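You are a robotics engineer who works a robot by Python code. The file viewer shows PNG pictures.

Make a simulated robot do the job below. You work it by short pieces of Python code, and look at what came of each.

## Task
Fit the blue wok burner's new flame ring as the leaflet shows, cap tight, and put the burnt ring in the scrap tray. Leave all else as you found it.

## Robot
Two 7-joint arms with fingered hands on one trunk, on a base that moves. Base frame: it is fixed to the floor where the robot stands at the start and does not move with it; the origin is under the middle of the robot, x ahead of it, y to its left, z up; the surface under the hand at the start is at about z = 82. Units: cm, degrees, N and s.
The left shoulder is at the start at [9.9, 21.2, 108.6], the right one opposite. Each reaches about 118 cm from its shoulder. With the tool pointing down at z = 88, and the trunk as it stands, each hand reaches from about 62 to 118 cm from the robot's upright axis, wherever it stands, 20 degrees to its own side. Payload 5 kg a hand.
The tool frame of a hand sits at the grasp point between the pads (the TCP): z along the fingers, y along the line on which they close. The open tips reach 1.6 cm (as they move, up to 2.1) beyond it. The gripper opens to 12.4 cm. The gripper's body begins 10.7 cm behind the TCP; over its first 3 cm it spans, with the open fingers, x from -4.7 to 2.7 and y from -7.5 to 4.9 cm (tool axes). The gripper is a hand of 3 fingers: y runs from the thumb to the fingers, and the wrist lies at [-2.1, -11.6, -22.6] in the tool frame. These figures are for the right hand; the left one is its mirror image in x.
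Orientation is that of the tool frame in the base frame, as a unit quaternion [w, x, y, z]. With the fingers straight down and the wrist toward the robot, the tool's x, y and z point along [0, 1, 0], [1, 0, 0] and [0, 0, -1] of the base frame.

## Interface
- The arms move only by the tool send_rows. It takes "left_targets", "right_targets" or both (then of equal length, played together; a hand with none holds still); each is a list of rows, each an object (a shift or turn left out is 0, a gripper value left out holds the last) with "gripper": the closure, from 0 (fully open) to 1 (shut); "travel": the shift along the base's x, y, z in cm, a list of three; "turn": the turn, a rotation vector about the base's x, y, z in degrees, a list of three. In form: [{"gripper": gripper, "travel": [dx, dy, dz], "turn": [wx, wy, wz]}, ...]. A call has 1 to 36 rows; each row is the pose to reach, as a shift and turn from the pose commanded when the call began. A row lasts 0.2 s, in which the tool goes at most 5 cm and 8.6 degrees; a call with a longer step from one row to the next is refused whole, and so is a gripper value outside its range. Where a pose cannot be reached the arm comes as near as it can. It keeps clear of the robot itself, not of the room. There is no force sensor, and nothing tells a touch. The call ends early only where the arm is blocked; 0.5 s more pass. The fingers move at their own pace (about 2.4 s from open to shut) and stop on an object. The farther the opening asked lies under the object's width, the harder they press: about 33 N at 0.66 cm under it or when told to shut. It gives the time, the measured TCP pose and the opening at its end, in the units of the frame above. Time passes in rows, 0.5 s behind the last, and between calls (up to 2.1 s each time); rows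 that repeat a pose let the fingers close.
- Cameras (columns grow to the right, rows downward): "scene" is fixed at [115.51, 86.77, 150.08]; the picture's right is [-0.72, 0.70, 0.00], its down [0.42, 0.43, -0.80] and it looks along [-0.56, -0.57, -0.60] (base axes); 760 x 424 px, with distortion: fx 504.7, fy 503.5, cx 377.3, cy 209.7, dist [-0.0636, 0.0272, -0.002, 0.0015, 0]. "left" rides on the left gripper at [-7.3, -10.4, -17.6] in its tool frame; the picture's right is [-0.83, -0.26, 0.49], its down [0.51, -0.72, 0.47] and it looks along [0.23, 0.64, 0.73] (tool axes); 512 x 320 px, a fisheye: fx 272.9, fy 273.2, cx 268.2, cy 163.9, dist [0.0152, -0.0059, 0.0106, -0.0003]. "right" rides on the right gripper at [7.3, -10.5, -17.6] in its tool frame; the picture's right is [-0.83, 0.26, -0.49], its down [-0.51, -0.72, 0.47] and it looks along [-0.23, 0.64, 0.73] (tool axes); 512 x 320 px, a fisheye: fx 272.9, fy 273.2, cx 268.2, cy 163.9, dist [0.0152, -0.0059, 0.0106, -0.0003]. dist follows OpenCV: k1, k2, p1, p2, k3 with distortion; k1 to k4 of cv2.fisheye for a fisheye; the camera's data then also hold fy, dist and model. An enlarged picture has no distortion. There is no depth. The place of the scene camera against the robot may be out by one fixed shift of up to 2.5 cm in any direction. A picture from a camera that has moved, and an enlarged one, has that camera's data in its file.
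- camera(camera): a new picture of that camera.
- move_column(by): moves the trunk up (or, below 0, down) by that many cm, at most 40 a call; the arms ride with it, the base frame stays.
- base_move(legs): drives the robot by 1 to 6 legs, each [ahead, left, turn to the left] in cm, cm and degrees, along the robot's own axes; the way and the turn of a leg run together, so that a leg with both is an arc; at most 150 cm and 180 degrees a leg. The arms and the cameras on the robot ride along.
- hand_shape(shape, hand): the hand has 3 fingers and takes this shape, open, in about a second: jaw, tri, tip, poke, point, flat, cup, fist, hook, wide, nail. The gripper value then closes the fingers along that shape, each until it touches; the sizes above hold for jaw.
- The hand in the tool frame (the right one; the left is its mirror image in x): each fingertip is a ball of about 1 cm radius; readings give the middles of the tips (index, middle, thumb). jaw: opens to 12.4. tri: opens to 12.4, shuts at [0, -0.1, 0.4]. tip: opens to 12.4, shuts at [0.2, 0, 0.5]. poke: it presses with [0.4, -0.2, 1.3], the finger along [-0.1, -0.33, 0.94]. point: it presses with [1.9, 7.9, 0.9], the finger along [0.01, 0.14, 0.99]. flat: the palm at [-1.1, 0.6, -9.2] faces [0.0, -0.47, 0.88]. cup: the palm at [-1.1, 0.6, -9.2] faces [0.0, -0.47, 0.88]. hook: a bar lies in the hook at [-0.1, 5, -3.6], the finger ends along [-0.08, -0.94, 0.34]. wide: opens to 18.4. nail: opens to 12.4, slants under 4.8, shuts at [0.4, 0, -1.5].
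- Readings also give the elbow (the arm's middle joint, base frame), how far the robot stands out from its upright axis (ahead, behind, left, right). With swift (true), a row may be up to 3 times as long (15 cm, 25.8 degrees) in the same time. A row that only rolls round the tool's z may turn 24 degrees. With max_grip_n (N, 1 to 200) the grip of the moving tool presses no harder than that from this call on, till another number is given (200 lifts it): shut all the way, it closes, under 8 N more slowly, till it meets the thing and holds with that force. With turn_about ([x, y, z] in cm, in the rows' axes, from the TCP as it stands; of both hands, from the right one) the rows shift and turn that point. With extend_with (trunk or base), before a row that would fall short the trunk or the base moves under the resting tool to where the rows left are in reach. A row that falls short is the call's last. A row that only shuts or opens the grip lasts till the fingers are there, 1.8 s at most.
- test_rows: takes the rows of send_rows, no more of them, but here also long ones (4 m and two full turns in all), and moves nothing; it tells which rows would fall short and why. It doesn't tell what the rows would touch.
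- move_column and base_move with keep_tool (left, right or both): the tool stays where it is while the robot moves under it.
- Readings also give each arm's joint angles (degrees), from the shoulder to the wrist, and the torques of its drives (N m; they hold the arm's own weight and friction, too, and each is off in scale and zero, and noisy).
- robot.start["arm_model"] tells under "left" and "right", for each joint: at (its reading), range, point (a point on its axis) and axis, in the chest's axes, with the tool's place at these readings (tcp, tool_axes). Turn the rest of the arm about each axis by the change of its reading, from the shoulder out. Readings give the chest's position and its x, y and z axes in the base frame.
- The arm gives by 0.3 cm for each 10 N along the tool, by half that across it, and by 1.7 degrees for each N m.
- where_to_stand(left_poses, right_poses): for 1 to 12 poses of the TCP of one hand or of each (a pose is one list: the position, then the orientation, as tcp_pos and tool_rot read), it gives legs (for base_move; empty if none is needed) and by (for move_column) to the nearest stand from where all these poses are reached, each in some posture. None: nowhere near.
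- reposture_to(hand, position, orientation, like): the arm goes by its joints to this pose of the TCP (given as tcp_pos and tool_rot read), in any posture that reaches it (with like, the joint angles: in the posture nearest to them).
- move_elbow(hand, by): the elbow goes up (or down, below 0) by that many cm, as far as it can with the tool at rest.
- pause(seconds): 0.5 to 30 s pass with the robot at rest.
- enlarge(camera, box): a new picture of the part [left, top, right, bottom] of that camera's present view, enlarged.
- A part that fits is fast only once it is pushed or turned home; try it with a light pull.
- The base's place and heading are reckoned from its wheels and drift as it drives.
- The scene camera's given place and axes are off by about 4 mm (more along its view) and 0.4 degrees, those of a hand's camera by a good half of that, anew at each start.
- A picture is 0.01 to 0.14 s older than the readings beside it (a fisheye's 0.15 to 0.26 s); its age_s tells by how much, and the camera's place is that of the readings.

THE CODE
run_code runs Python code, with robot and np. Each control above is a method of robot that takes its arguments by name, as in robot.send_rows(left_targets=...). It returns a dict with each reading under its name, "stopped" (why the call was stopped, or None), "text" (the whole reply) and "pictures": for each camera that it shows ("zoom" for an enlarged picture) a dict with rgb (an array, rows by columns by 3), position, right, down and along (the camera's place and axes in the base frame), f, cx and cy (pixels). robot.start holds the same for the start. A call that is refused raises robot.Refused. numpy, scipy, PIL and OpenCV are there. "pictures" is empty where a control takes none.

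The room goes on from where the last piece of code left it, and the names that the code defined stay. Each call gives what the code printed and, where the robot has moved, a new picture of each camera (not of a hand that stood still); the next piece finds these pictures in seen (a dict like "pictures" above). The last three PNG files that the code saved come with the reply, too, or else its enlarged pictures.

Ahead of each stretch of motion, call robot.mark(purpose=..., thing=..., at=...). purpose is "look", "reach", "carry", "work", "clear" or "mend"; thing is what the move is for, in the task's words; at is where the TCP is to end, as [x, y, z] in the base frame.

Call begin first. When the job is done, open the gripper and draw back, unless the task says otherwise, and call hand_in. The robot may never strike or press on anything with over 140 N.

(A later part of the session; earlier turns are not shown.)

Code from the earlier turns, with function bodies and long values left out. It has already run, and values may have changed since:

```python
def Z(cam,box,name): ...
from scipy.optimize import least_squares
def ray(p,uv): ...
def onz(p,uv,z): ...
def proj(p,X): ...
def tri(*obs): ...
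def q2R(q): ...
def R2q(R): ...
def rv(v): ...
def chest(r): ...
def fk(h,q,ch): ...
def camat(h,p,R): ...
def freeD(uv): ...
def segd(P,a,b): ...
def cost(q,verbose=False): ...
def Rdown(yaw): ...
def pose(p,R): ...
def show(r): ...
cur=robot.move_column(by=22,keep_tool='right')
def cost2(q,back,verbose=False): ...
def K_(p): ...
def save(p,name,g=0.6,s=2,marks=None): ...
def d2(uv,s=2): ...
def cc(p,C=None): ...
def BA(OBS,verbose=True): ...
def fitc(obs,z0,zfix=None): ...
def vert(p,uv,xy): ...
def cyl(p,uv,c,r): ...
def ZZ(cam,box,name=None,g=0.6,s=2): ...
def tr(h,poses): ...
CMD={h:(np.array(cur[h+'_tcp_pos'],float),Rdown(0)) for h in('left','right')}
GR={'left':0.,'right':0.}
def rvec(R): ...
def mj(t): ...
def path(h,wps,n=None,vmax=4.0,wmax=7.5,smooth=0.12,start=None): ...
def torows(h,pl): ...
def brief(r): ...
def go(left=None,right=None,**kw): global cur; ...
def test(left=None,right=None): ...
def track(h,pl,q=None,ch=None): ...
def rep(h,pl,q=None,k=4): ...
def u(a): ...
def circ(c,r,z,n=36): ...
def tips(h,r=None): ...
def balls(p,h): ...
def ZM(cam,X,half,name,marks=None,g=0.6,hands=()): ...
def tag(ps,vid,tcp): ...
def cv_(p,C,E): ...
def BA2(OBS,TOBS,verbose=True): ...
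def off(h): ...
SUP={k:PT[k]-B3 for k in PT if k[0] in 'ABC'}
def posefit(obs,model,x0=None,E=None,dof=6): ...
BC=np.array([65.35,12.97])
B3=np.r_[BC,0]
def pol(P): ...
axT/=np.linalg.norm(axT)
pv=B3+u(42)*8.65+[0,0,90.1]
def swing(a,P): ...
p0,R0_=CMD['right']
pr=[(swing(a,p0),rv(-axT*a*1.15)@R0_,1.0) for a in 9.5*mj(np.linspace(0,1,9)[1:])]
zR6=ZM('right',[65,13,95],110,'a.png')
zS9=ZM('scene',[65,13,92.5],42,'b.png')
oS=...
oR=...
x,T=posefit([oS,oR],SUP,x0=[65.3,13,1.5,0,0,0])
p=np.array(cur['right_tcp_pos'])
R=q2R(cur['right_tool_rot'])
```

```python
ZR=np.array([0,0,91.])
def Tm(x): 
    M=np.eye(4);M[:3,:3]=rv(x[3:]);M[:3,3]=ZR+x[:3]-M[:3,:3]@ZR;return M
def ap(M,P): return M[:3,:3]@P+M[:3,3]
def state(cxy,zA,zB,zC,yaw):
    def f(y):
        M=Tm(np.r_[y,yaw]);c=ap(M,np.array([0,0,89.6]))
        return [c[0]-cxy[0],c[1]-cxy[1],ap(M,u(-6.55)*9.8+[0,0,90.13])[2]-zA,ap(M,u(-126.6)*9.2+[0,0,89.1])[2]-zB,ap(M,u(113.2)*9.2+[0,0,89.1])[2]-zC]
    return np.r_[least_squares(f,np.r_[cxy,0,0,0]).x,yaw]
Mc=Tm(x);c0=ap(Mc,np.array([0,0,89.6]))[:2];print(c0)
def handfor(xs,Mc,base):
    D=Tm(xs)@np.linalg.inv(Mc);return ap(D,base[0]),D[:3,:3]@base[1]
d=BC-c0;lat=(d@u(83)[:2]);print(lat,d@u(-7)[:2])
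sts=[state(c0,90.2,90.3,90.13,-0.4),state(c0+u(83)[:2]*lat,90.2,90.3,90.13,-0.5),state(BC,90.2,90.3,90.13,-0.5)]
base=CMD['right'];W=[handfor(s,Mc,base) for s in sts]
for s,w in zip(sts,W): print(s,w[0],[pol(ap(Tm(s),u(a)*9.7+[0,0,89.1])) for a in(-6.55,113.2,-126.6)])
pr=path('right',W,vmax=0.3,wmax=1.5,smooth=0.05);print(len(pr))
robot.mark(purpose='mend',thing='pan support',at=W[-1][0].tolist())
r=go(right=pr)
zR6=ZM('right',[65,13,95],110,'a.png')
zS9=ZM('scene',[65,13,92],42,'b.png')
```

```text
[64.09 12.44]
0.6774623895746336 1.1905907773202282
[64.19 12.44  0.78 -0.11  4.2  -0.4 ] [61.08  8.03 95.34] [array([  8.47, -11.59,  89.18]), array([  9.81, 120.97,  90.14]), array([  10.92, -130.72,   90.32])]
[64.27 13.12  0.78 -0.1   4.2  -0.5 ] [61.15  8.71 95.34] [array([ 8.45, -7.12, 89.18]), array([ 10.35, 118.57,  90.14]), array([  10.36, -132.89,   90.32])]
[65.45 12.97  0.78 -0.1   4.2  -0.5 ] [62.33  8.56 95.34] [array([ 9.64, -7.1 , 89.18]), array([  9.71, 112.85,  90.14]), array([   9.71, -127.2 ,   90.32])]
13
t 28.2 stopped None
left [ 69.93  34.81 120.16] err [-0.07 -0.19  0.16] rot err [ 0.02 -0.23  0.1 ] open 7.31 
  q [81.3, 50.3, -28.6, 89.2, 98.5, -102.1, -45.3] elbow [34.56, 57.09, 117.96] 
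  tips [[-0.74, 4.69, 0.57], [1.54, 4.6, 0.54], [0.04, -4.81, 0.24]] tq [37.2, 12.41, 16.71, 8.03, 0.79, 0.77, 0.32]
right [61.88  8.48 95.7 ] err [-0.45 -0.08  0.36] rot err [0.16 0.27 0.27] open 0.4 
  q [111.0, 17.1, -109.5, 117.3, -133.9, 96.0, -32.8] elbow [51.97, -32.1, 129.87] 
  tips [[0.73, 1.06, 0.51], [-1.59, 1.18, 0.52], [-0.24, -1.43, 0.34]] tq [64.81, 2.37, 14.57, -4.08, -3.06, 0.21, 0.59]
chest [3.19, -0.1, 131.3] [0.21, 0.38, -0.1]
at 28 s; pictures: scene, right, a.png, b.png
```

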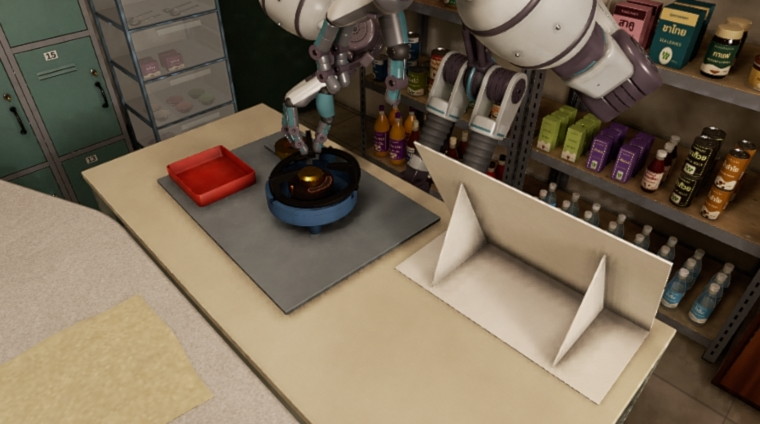

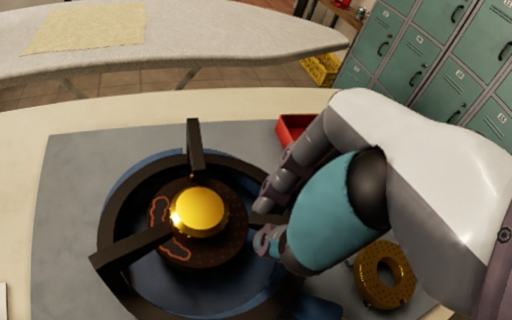

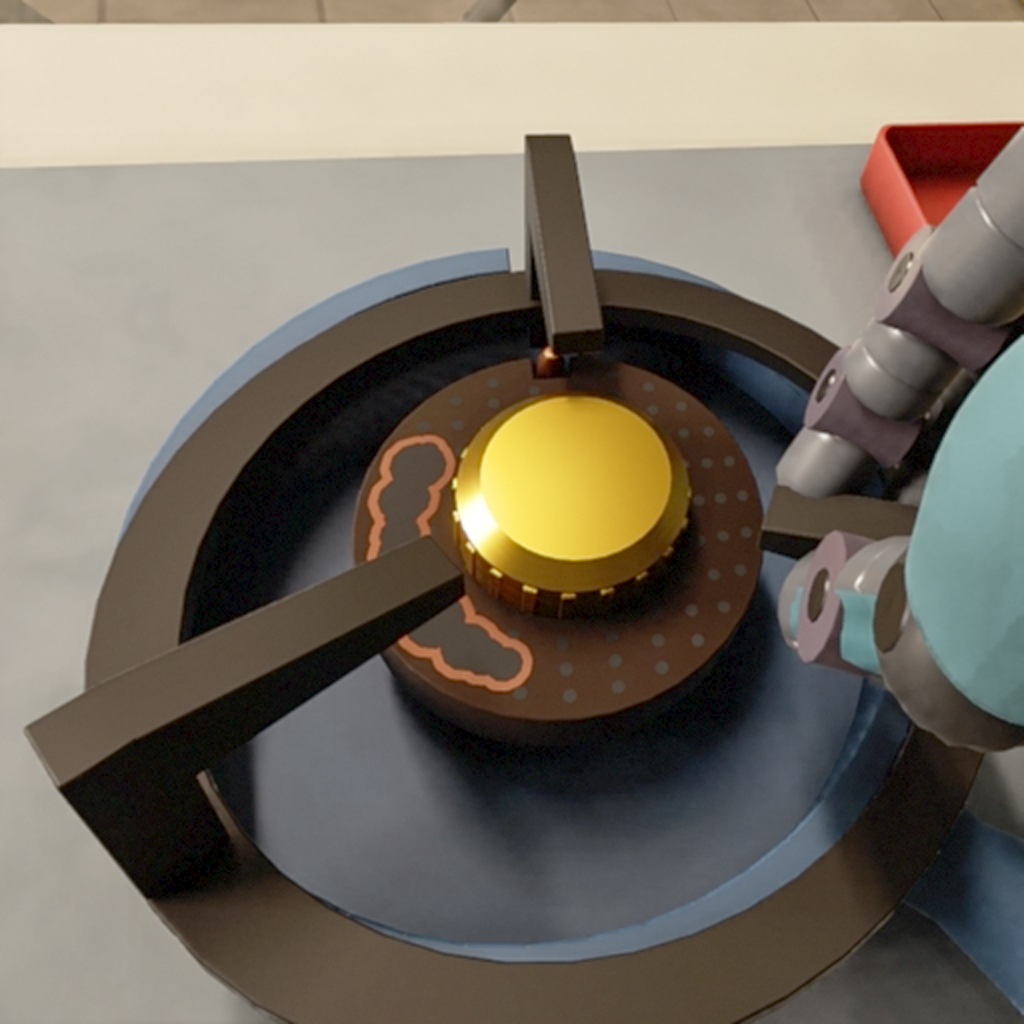

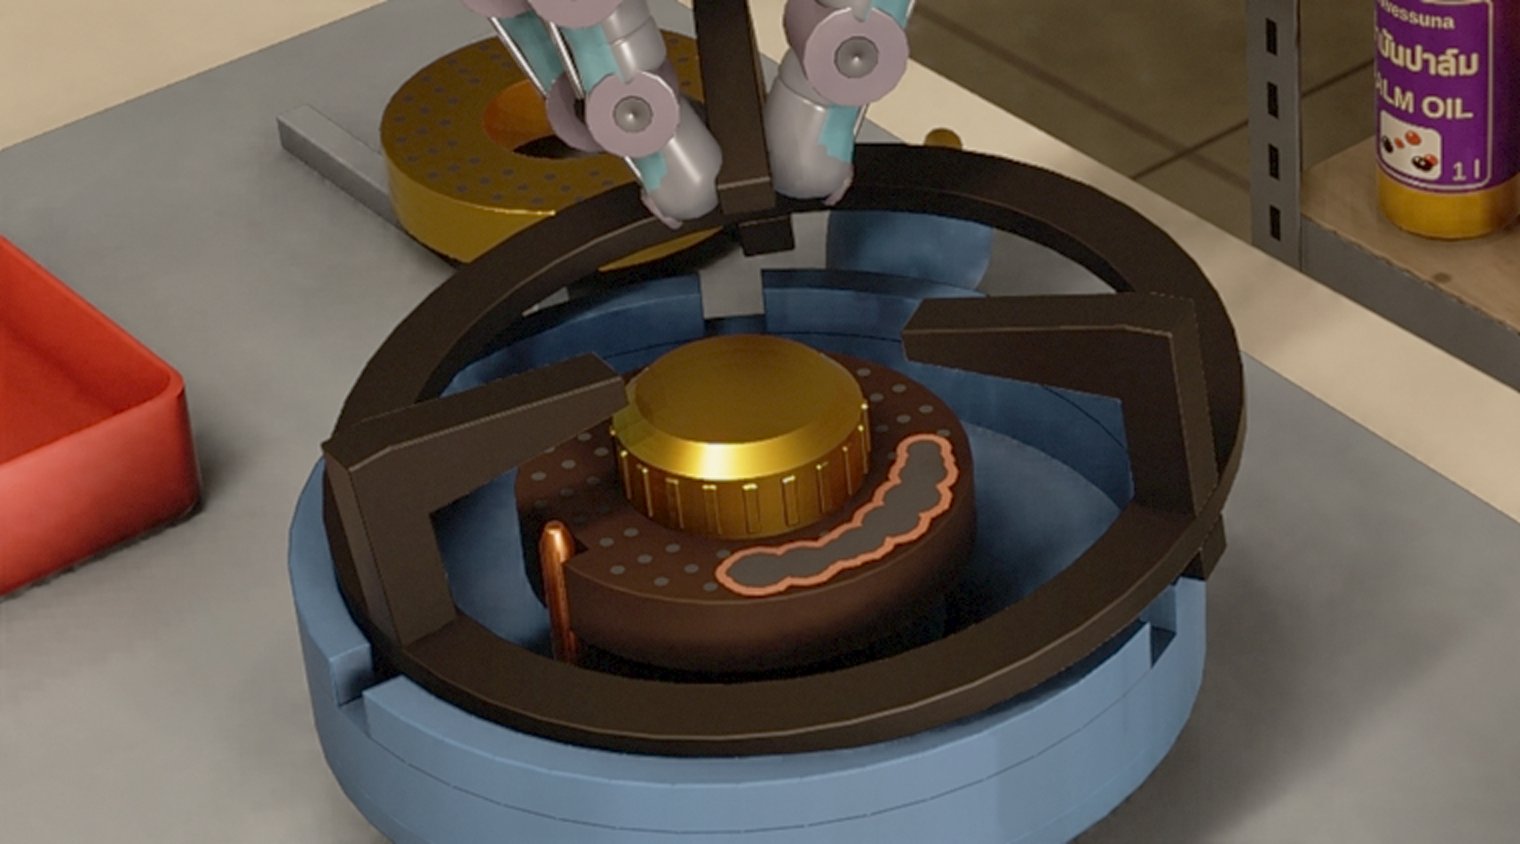

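```python
oS=(zS9,dict(A2=(322,446),A1=(349,470),A4=(594,353),A3=(624,378),C3=(902,333),C4=(922,299),C1=(1170,333),C2=(1193,299),B3=(718,184),B4=(771,176)))
oR=(zR6,dict(A1=(526,136),A2=(570,135),A3=(553,334),A4=(603,331),C3=(429,536),C4=(463,574),C1=(24,728),C2=(58,789),B3=(777,488),B4=(763,529)))
x,T=posefit([oS,oR],SUP,x0=[65.3,13,1.5,0,0,0])
print('tilt',np.linalg.norm(x[3:5]))
def rimfit(p,d):
    M={'A-o':u(-6.55)*9.65+u(83.45)*-0.78,'A-i':u(-6.55)*8.8+u(83.45)*-0.78,'A+o':u(-6.55)*9.65+u(83.45)*0.78,'A+i':u(-6.55)*8.8+u(83.45)*0.78,
       'C-o':u(113.3)*9.65+u(203.3)*-0.78,'C+o':u(113.3)*9.65+u(203.3)*0.78,'B+o':u(-126.6)*9.65+u(-36.6)*0.78,'B-o':u(-126.6)*9.65+u(-36.6)*-0.78}
    M={k:v+[0,0,90.13] for k,v in M.items()}
    return posefit([(p,d)],M,dof=3)
xb,_=rimfit(zS9,{'A-o':(329,658),'A-i':(370,644),'A+o':(362,692),'A+i':(400,673),'C-o':(1150,623),'C+o':(1176,587),'B+o':(700,273),'B-o':(762,269)})
print('cap',fitc([(zS9,[(738,334),(635,390),(843,385),(738,444)])],93.2,93.2),fitc([(zR6,[(575,395),(481,478),(671,472),(575,559)])],93.2,93.2))
BC=xb[:2];B3=np.r_[BC,0]
for a in range(-60,110,15): print(a,pol(T(u(a)*9.8+[0,0,90.13])))
for a in (-6.55,113.2,-126.6): print('lug',a,pol(T(u(a)*8.6+[0,0,89.1])),pol(T(u(a)*9.7+[0,0,89.1])))
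p=np.array(cur['right_tcp_pos']);R=q2R(cur['right_tool_rot'])
for k in('B1','B2','B3','B4'): print(k,R.T@(T(SUP[k])-p))
print(T(np.array([0,0,90.13])))
zL7=ZM('left',[65,13,92],55,'a.png',g=0.5)
zS11=ZM('scene',[74,12,90],14,'b.png',g=0.45)
```

```text
fit [64.34 12.78  0.78 -1.22  7.79  0.96] max res 0.065
tilt 7.88438119463238
fit [65.6  13.    0.34] max res 0.095
cap [65.63 13.09 93.17  2.13  0.03] [65.68 12.97 93.2   2.11  0.01]
-60 [  9.38 -67.25  90.42]
-45 [  9.02 -51.54  90.11]
-30 [  8.7  -35.14  89.86]
-15 [  8.46 -18.11  89.68]
0 [ 8.33 -0.62 89.59]
15 [ 8.32 17.07 89.58]
30 [ 8.43 34.62 89.67]
45 [ 8.65 51.75 89.84]
60 [ 8.96 68.26 90.08]
75 [ 9.31 84.09 90.38]
90 [ 9.68 99.27 90.72]
105 [ 10.04 113.89  91.07]
lug -6.55 [ 7.05 -9.08 88.76] [ 8.14 -8.63 88.61]
lug 113.2 [  9.1 123.5  90.2] [ 10.18 122.48  90.24]
lug -126.6 [   9.72 -131.8    90.73] [  10.8  -131.15   90.84]
B1 [-3.78  0.76 -2.67]
B2 [-3.74 -0.37 -2.84]
B3 [1.59 0.35 0.56]
B4 [ 1.56 -0.78  0.44]
[64.22 12.76 90.92]
at 28 s; pictures: a.png, b.png
```

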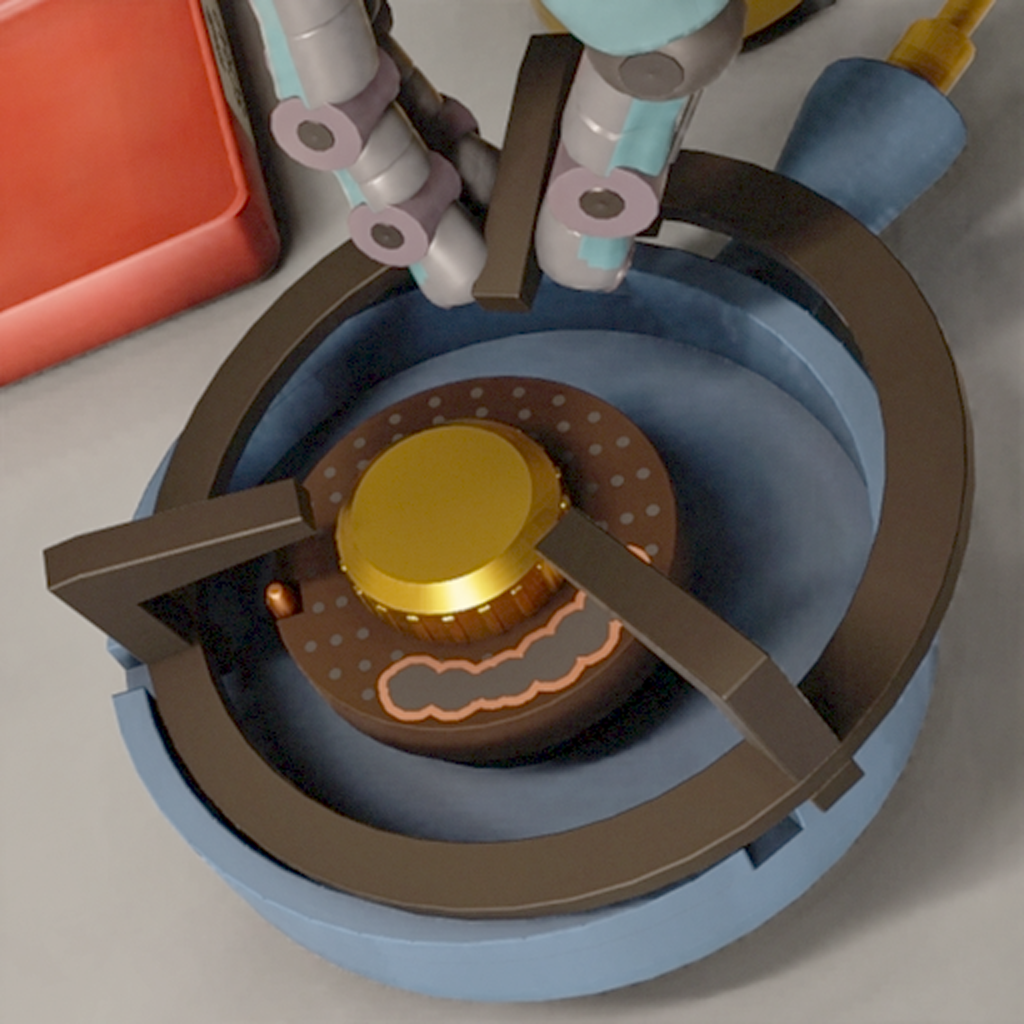

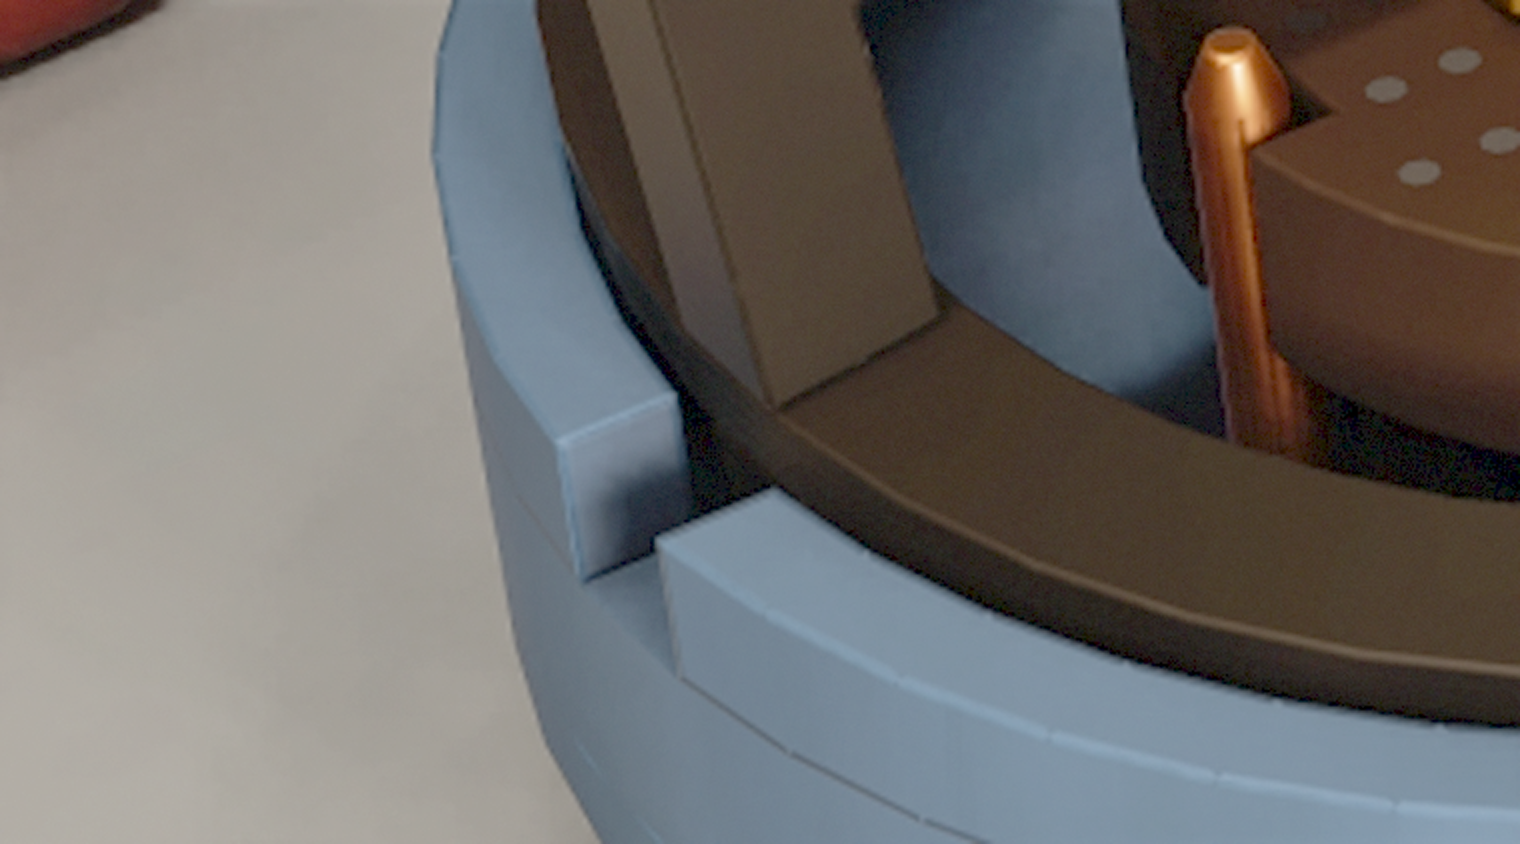

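```python
Mc=Tm(x);pS=ap(np.linalg.inv(Mc),np.array(cur['right_tcp_pos']));print(pS)
c0=ap(Mc,np.array([0,0,89.6]))[:2]
xr=state(c0+u(-130)[:2]*0.1,90.42,89.55,90.13,0.8);print(xr)
Mr=Tm(xr);pT=ap(Mr,pS)+[-0.15,-0.1,-0.05];print(pT)
print([pol(ap(Mr,u(a)*9.8+[0,0,90.13]))[[0,2]] for a in range(-120,60,30)])
Rn=CMD['right'][1]
pr=path('right',[(np.r_[pT[:2],95.35],Rn),(pT,Rn)],vmax=0.4,smooth=0.05)
robot.mark(purpose='mend',thing='pan support',at=pT.tolist())
r=go(right=pr)
zR6=ZM('right',[65,13,95],110,'a.png')
zS9=ZM('scene',[65,13,92],42,'b.png')
```

```text
[-3.04 -4.33 94.46]
[64.12 12.61  0.59  2.27  1.55  0.8 ]
[61.09  8.01 94.91]
[array([10.9 , 90.52]), array([10.23, 90.34]), array([ 9.43, 90.26]), array([ 8.71, 90.3 ]), array([ 8.29, 90.46]), array([ 8.34, 90.69])]
t 30.0 stopped None
left [ 69.94  34.89 120.06] err [-0.06 -0.11  0.06] rot err [ 0.01 -0.11  0.1 ] open 7.31 
  q [81.3, 50.3, -28.6, 89.2, 98.5, -102.1, -45.3] elbow [34.56, 57.09, 117.96] 
  tips [[-0.74, 4.69, 0.57], [1.54, 4.6, 0.54], [0.04, -4.81, 0.24]] tq [36.41, 13.67, 17.53, 8.92, 0.76, 0.93, 0.29]
right [61.    7.98 95.26] err [-0.09 -0.03  0.35] rot err [ 0.38 -0.4   0.18] open 0.39 
  q [110.7, 17.6, -110.1, 118.8, -135.0, 96.6, -31.5] elbow [51.67, -32.39, 129.66] 
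  tips [[0.9, 1.08, 0.51], [-1.59, 1.18, 0.52], [-0.26, -1.5, 0.3]] tq [57.57, -0.15, 13.12, 2.93, -0.9, 0.34, -0.04]
chest [3.34, -0.01, 131.43] [0.21, 0.38, -0.1]
at 30 s; pictures: scene, right, a.png, b.png
```

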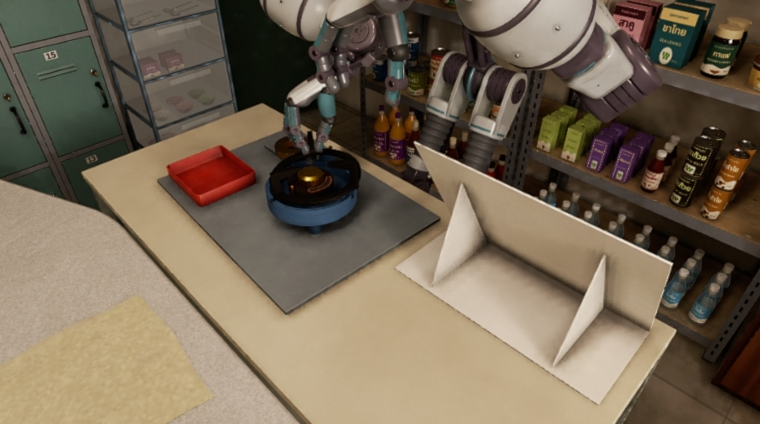

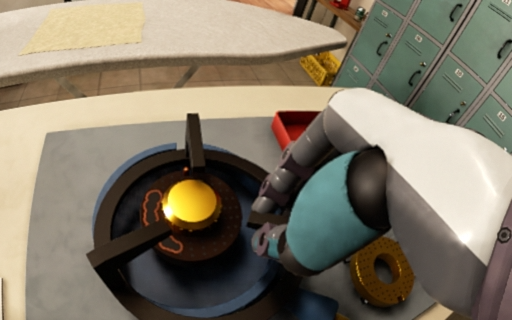

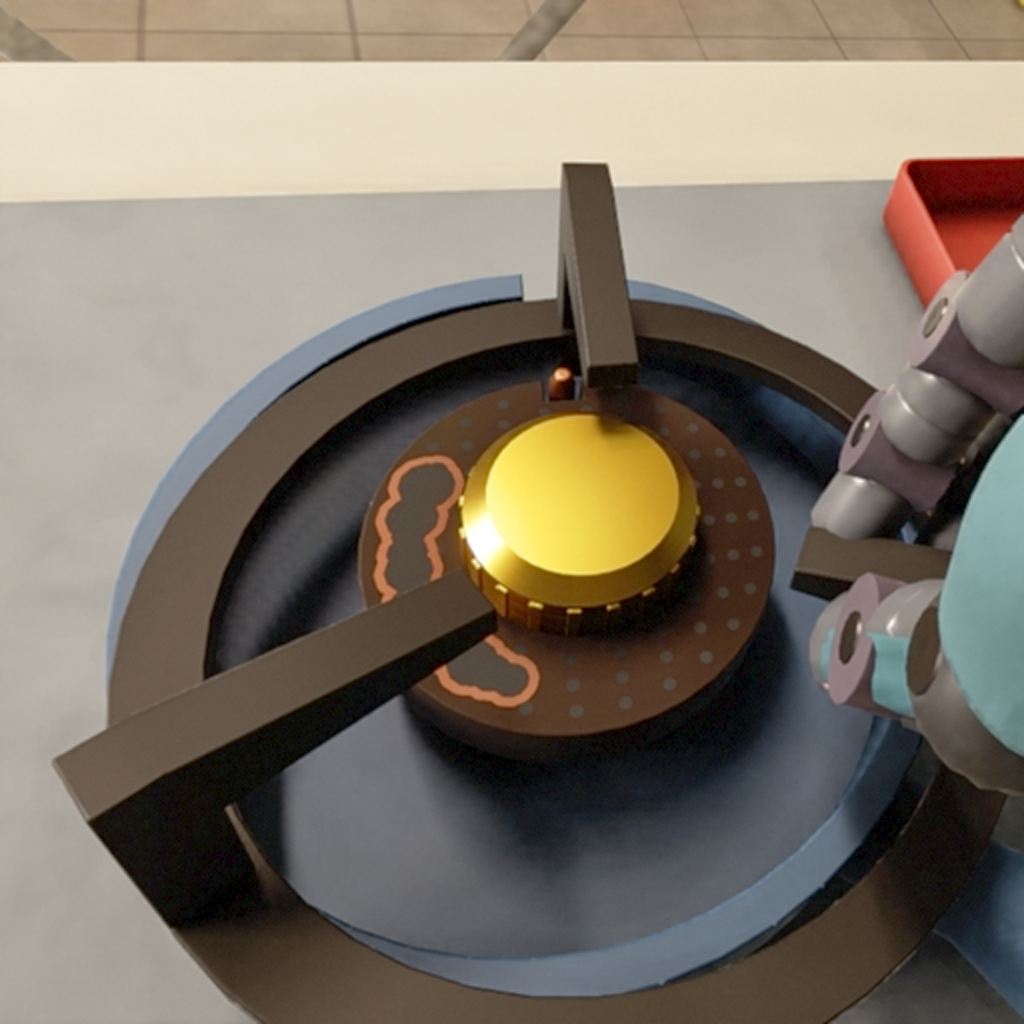

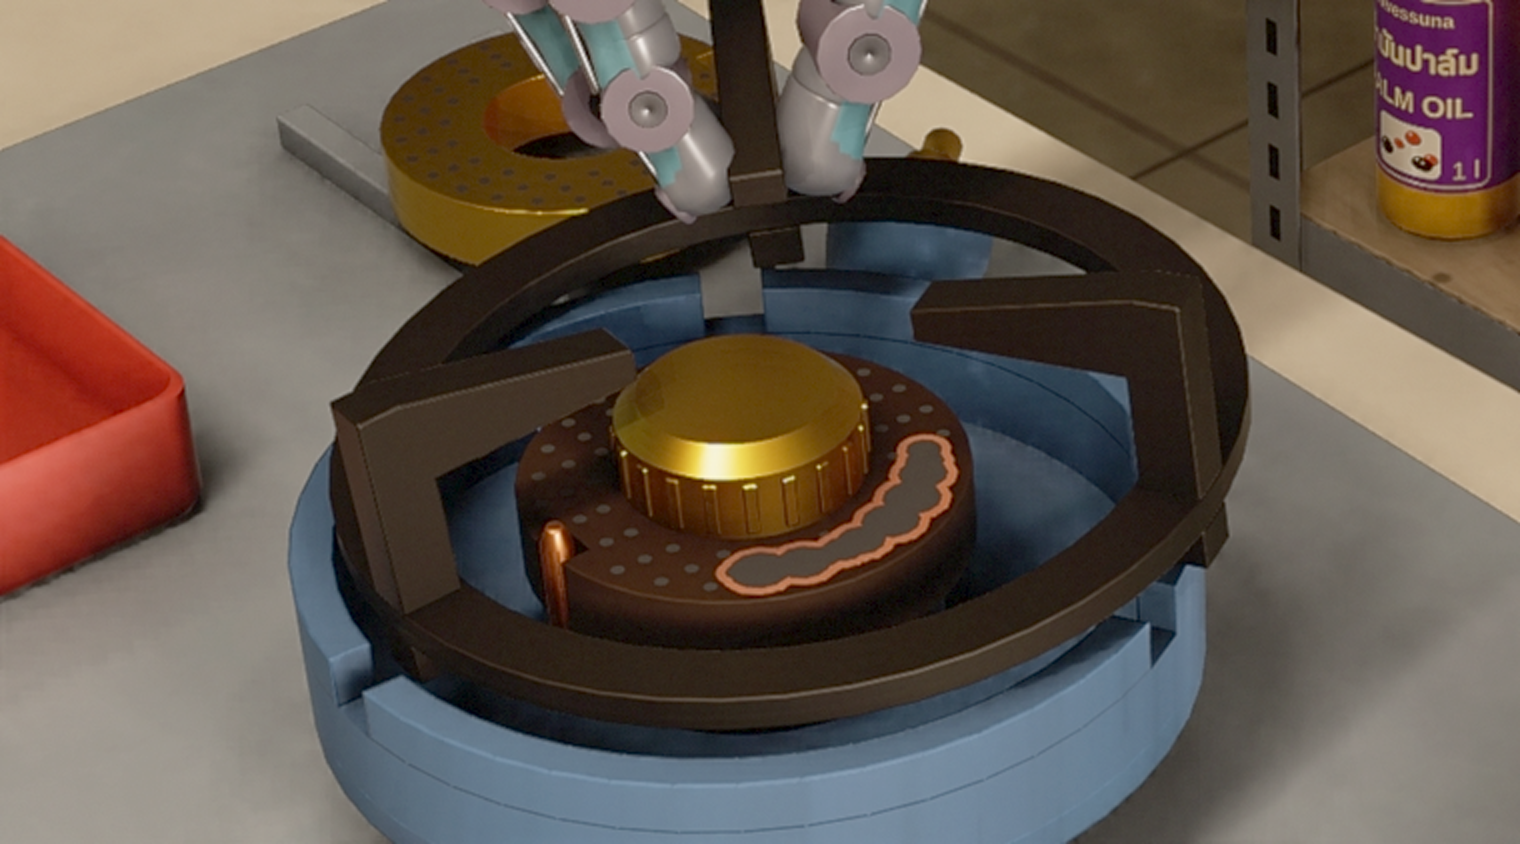

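```python
oS=(zS9,dict(A2=(332,402),A1=(357,425),A4=(603,329),A3=(633,353),C3=(911,313),C4=(932,281),C1=(1178,309),C2=(1200,276),B3=(727,178),B4=(780,171)))
oR=(zR6,dict(A1=(563,164),A2=(608,164),A3=(588,367),A4=(638,363),C3=(462,570),C4=(496,608),C1=(53,762),C2=(89,823),B3=(810,527),B4=(795,571)))
x,T=posefit([oS,oR],SUP,x0=[65.3,13,1.5,0,0,0])
print('tilt',np.linalg.norm(x[3:5]))
for a in range(-120,110,15): print(a,pol(T(u(a)*9.8+[0,0,90.13])))
for a in (-6.55,113.2,-126.6): print('lug',a,pol(T(u(a)*8.6+[0,0,89.1])),pol(T(u(a)*9.7+[0,0,89.1])))
print(T(np.array([0,0,90.13])))
print('lugB corners',[ (pol(ap(Tm(x),u(-126.6)*r+u(-36.6)*s+[0,0,89.1])),proj(cc(zS9),ap(Tm(x),u(-126.6)*r+u(-36.6)*s+[0,0,89.1]))*2) for r in(8.3,8.6) for s in(-.55,.55)])
```

```text
fit [63.85 12.42  0.62  0.89  4.58  0.93] max res 0.077
tilt 4.66257953673811
-120 [  11.25 -125.77   91.  ]
-105 [  10.91 -112.67   90.8 ]
-90 [ 10.49 -99.17  90.59]
-75 [ 10.02 -85.13  90.39]
-60 [  9.51 -70.4   90.22]
-45 [  9.02 -54.86  90.09]
-30 [  8.56 -38.39  89.99]
-15 [  8.19 -21.01  89.95]
0 [ 7.95 -2.86 89.97]
15 [ 7.87 15.74 90.04]
30 [ 7.94 34.34 90.15]
45 [ 8.17 52.5  90.31]
60 [ 8.52 69.91 90.5 ]
75 [ 8.96 86.44 90.7 ]
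90 [  9.45 102.08  90.91]
105 [  9.94 116.92  91.1 ]
lug -6.55 [  6.77 -11.79  89.03] [  7.86 -10.93  88.94]
lug 113.2 [  9.08 126.52  90.12] [ 10.16 125.18  90.17]
lug -126.6 [  10.22 -132.53   90.02] [  11.31 -131.86   90.06]
[63.78 12.44 90.75]
lugB corners [(array([  10.01, -135.85,   90.05]), array([804.42, 260.26])), (array([   9.87, -129.58,   89.97]), array([756.47, 267.29])), (array([  10.3 , -135.56,   90.06]), array([803.58, 253.02])), (array([  10.17, -129.46,   89.98]), array([755.73, 260.03]))]
at 30 s; pictures: none, as the robot has not moved
```

```python
Mc=Tm(x);c0=ap(Mc,np.array([0,0,89.6]))[:2]
s1=state(c0,90.5,89.3,90.13,0.8);s2=state(c0+[0.85,-0.4],90.5,89.3,90.13,0.8)
print(s1,[pol(ap(Tm(s2),u(a)*9.8+[0,0,90.13]))[[0,2]] for a in range(-150,60,30)],[pol(ap(Tm(s2),u(a)*r_+[0,0,89.1])) for a in(-6.55,113.2,-126.6) for r_ in(8.3,9.7)])
base=(CMD['right'][0]+[0,0,0.12],CMD['right'][1]);W=[handfor(s,Mc,base) for s in(s1,s2)]
print([w[0] for w in W])
pr=path('right',W,vmax=0.3,wmax=1.5,smooth=0.05)
test(right=pr)
robot.mark(purpose='mend',thing='pan support',at=W[-1][0].tolist())
r=go(right=pr)
zR6=ZM('right',[65,13,95],110,'a.png')
zS9=ZM('scene',[65,13,92],42,'b.png')
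```

```text
[63.75 12.37  0.53  3.07  0.64  0.8 ] [array([11.17, 90.49]), array([11.15, 90.26]), array([10.8 , 90.14]), array([10.2 , 90.16]), array([ 9.49, 90.31]), array([ 8.83, 90.56]), array([ 8.43, 90.84])] [array([  7.44, -13.63,  89.5 ]), array([  8.83, -12.38,  89.47]), array([  7.97, 123.49,  90.08]), array([  9.35, 122.08,  90.16]), array([   9.65, -127.55,   89.33]), array([  11.05, -127.33,   89.28])]
[array([60.76,  7.84, 94.58]), array([61.61,  7.44, 94.58])]
10 every row is in reach
t 32.5 stopped None
left [ 69.94  34.89 120.06] err [-0.06 -0.11  0.06] rot err [ 0.01 -0.11  0.1 ] open 7.31 
  q [81.3, 50.3, -28.6, 89.2, 98.5, -102.1, -45.3] elbow [34.56, 57.09, 117.96] 
  tips [[-0.74, 4.69, 0.57], [1.54, 4.6, 0.54], [0.04, -4.81, 0.24]] tq [36.45, 13.62, 17.12, 8.48, 0.59, 0.94, 0.39]
right [61.47  7.44 94.78] err [-0.14 -0.    0.2 ] rot err [ 0.44 -0.14  0.03] open 0.4 
  q [109.9, 18.6, -111.6, 120.3, -140.3, 96.3, -28.1] elbow [51.67, -33.43, 128.82] 
  tips [[0.6, 1.04, 0.5], [-1.59, 1.18, 0.52], [-0.26, -1.5, 0.3]] tq [57.95, 1.35, 12.31, 2.57, -0.86, 0.72, 0.06]
chest [3.35, -0.01, 131.43] [0.21, 0.38, -0.1]
at 32 s; pictures: scene, right, a.png, b.png
```

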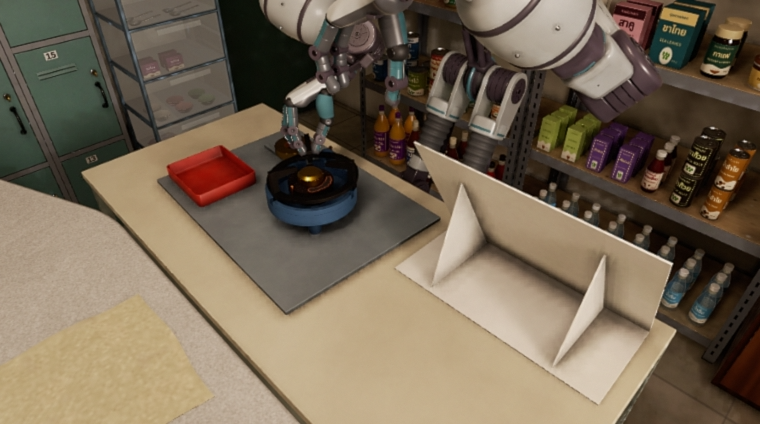

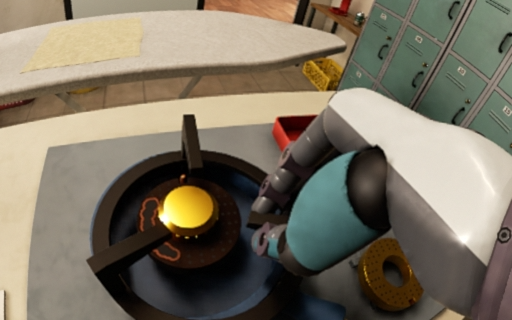

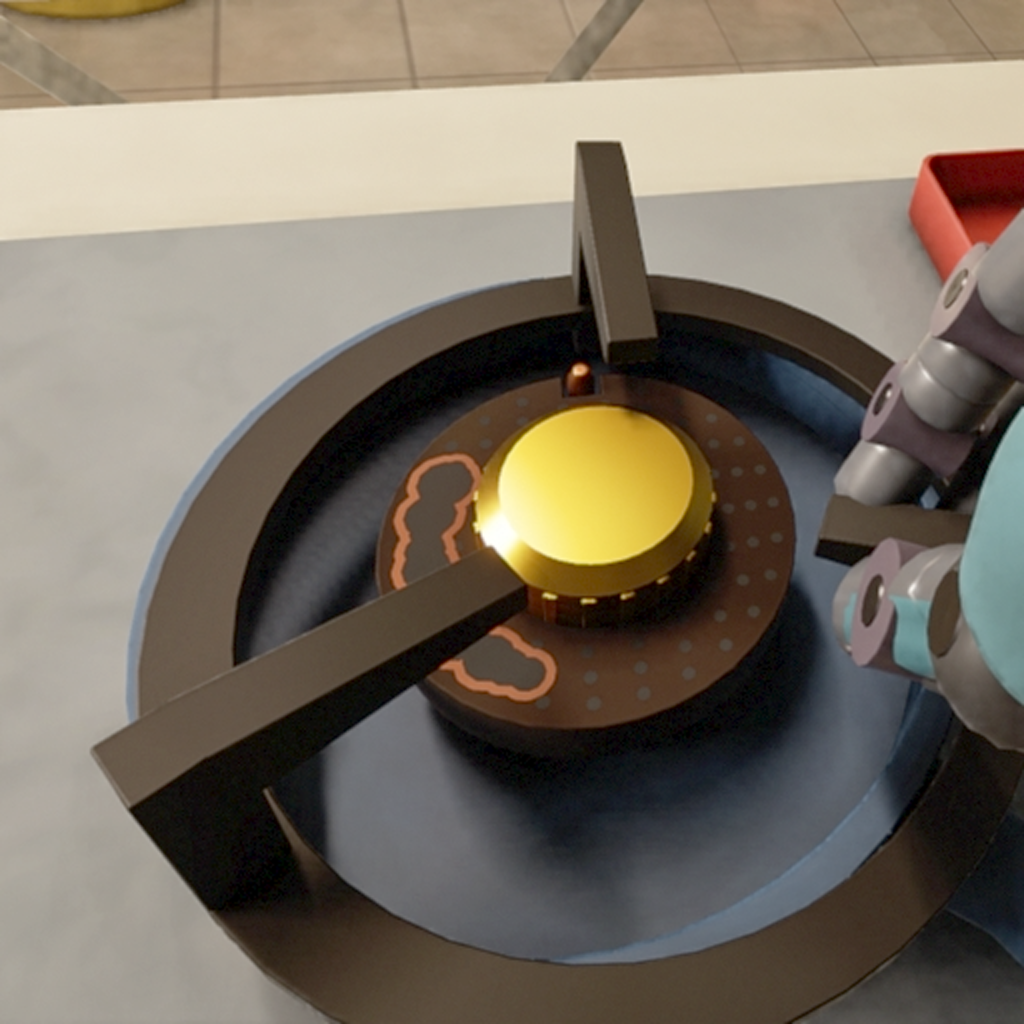

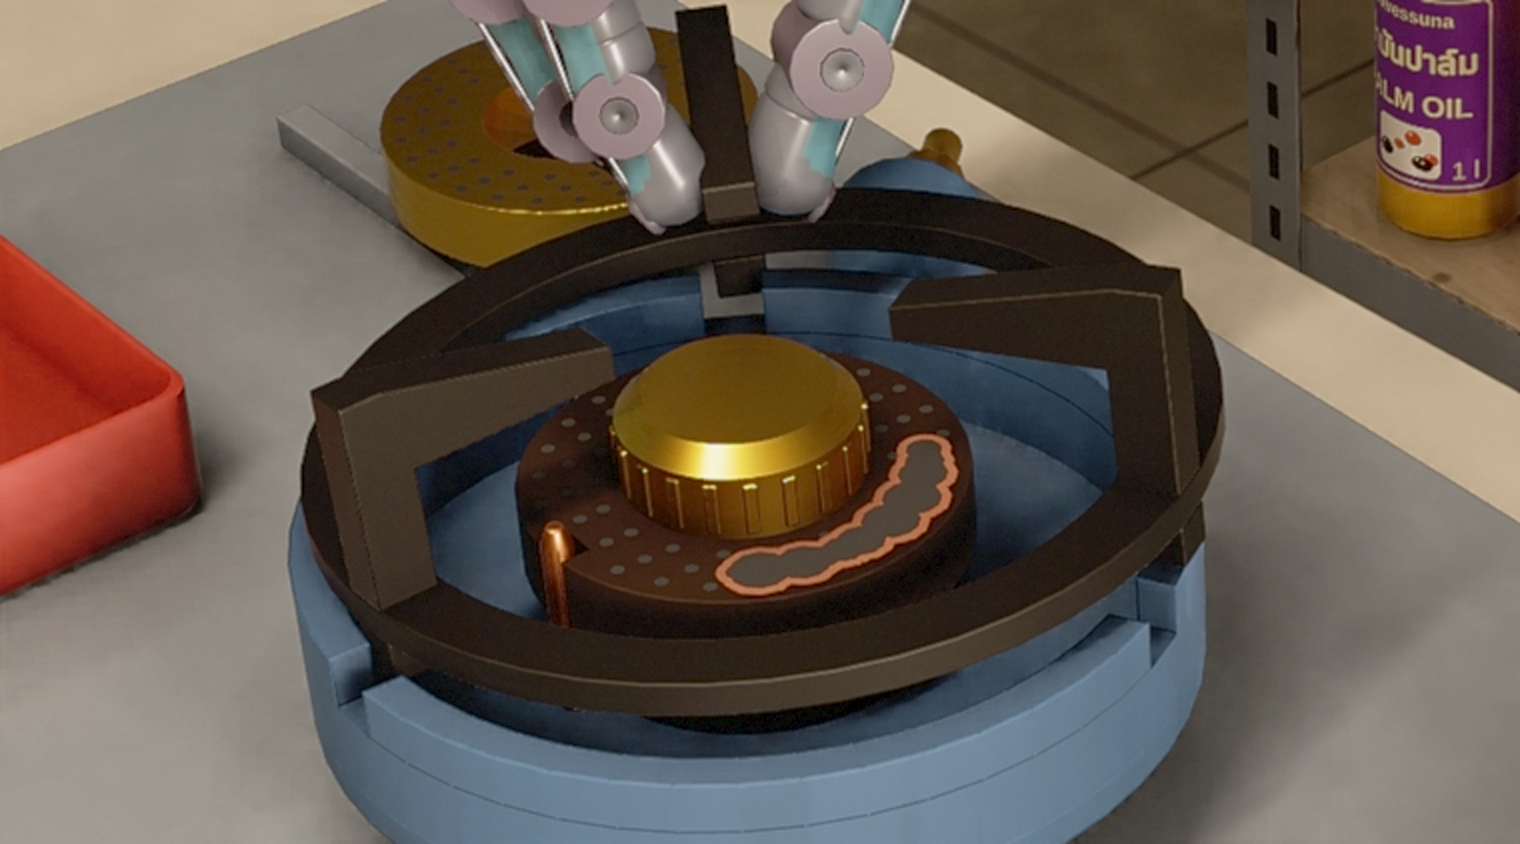

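```python
p0,R0_=CMD['right']
robot.mark(purpose='clear',thing='pan support',at=[64.4,12.0,100.5])
pr=[(p0,R0_,0.72),(p0,R0_,0.72)]
GR['right']=0.72
pr+=path('right',[(p0+[0,0,3.5],R0_,0.65),([64.4,12.0,100.5],Rdown(-39),0.0)],vmax=2.0,wmax=5)
test(right=pr)
r=go(right=pr)
robot.mark(purpose='reach',thing='pan support',at=[64.4,12.0,91])
cur=robot.hand_shape(shape='wide',hand='right');GR['right']=0.0;brief(cur)
zR6=ZM('right',[64.4,12,94],100,'a.png')
zS9=ZM('scene',[65,13,93],45,'b.png',hands=['right'])
```

```text
11 every row is in reach
t 36.4 stopped None
left [ 69.94  34.92 120.06] err [-0.06 -0.08  0.06] rot err [ 0.01 -0.11  0.1 ] open 7.31 
  q [81.3, 50.3, -28.6, 89.2, 98.5, -102.1, -45.3] elbow [34.56, 57.09, 117.96] 
  tips [[-0.74, 4.69, 0.57], [1.54, 4.6, 0.54], [0.04, -4.81, 0.24]] tq [35.9, 13.88, 17.61, 8.38, 0.87, 0.78, 0.36]
right [ 64.36  11.93 100.65] err [-0.04 -0.07  0.15] rot err [ 0.05 -0.1   0.08] open 7.85 
  q [114.8, 9.3, -103.8, 103.3, -115.8, 101.8, -47.3] elbow [52.81, -25.45, 133.4] 
  tips [[0.84, 4.99, 0.48], [-1.47, 5.06, 0.45], [0.1, -5.1, 0.43]] tq [61.94, 1.22, 13.22, -0.7, -0.74, 0.48, 0.12]
chest [3.35, 0.02, 131.43] [0.21, 0.38, -0.1]
t 37.3 stopped None
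left [ 69.93  34.92 120.07] err [-0.07 -0.08  0.07] rot err [ 0.01 -0.11  0.1 ] open 7.31 
  q [81.3, 50.3, -28.6, 89.2, 98.5, -102.1, -45.3] elbow [34.56, 57.09, 117.96] 
  tips [[-0.74, 4.69, 0.57], [1.54, 4.6, 0.54], [0.04, -4.81, 0.24]] tq [36.24, 13.18, 16.68, 8.65, 0.71, 0.83, 0.39]
right [ 64.34  11.93 100.67] err [-0.06 -0.07  0.17] rot err [ 0.1  -0.21  0.08] open 18.23 
  q [114.8, 9.3, -103.8, 103.4, -115.8, 101.8, -47.2] elbow [52.91, -25.55, 133.36] 
  tips [[0.87, 10.11, -1.86], [-1.68, 9.97, -1.7], [0.0, -10.27, -1.89]] tq [61.91, 1.51, 13.45, -0.09, -0.76, 0.47, 0.01]
chest [3.33, 0.01, 131.43] [0.21, 0.38, -0.1]
at 37 s; pictures: scene, right, a.png, b.png
```

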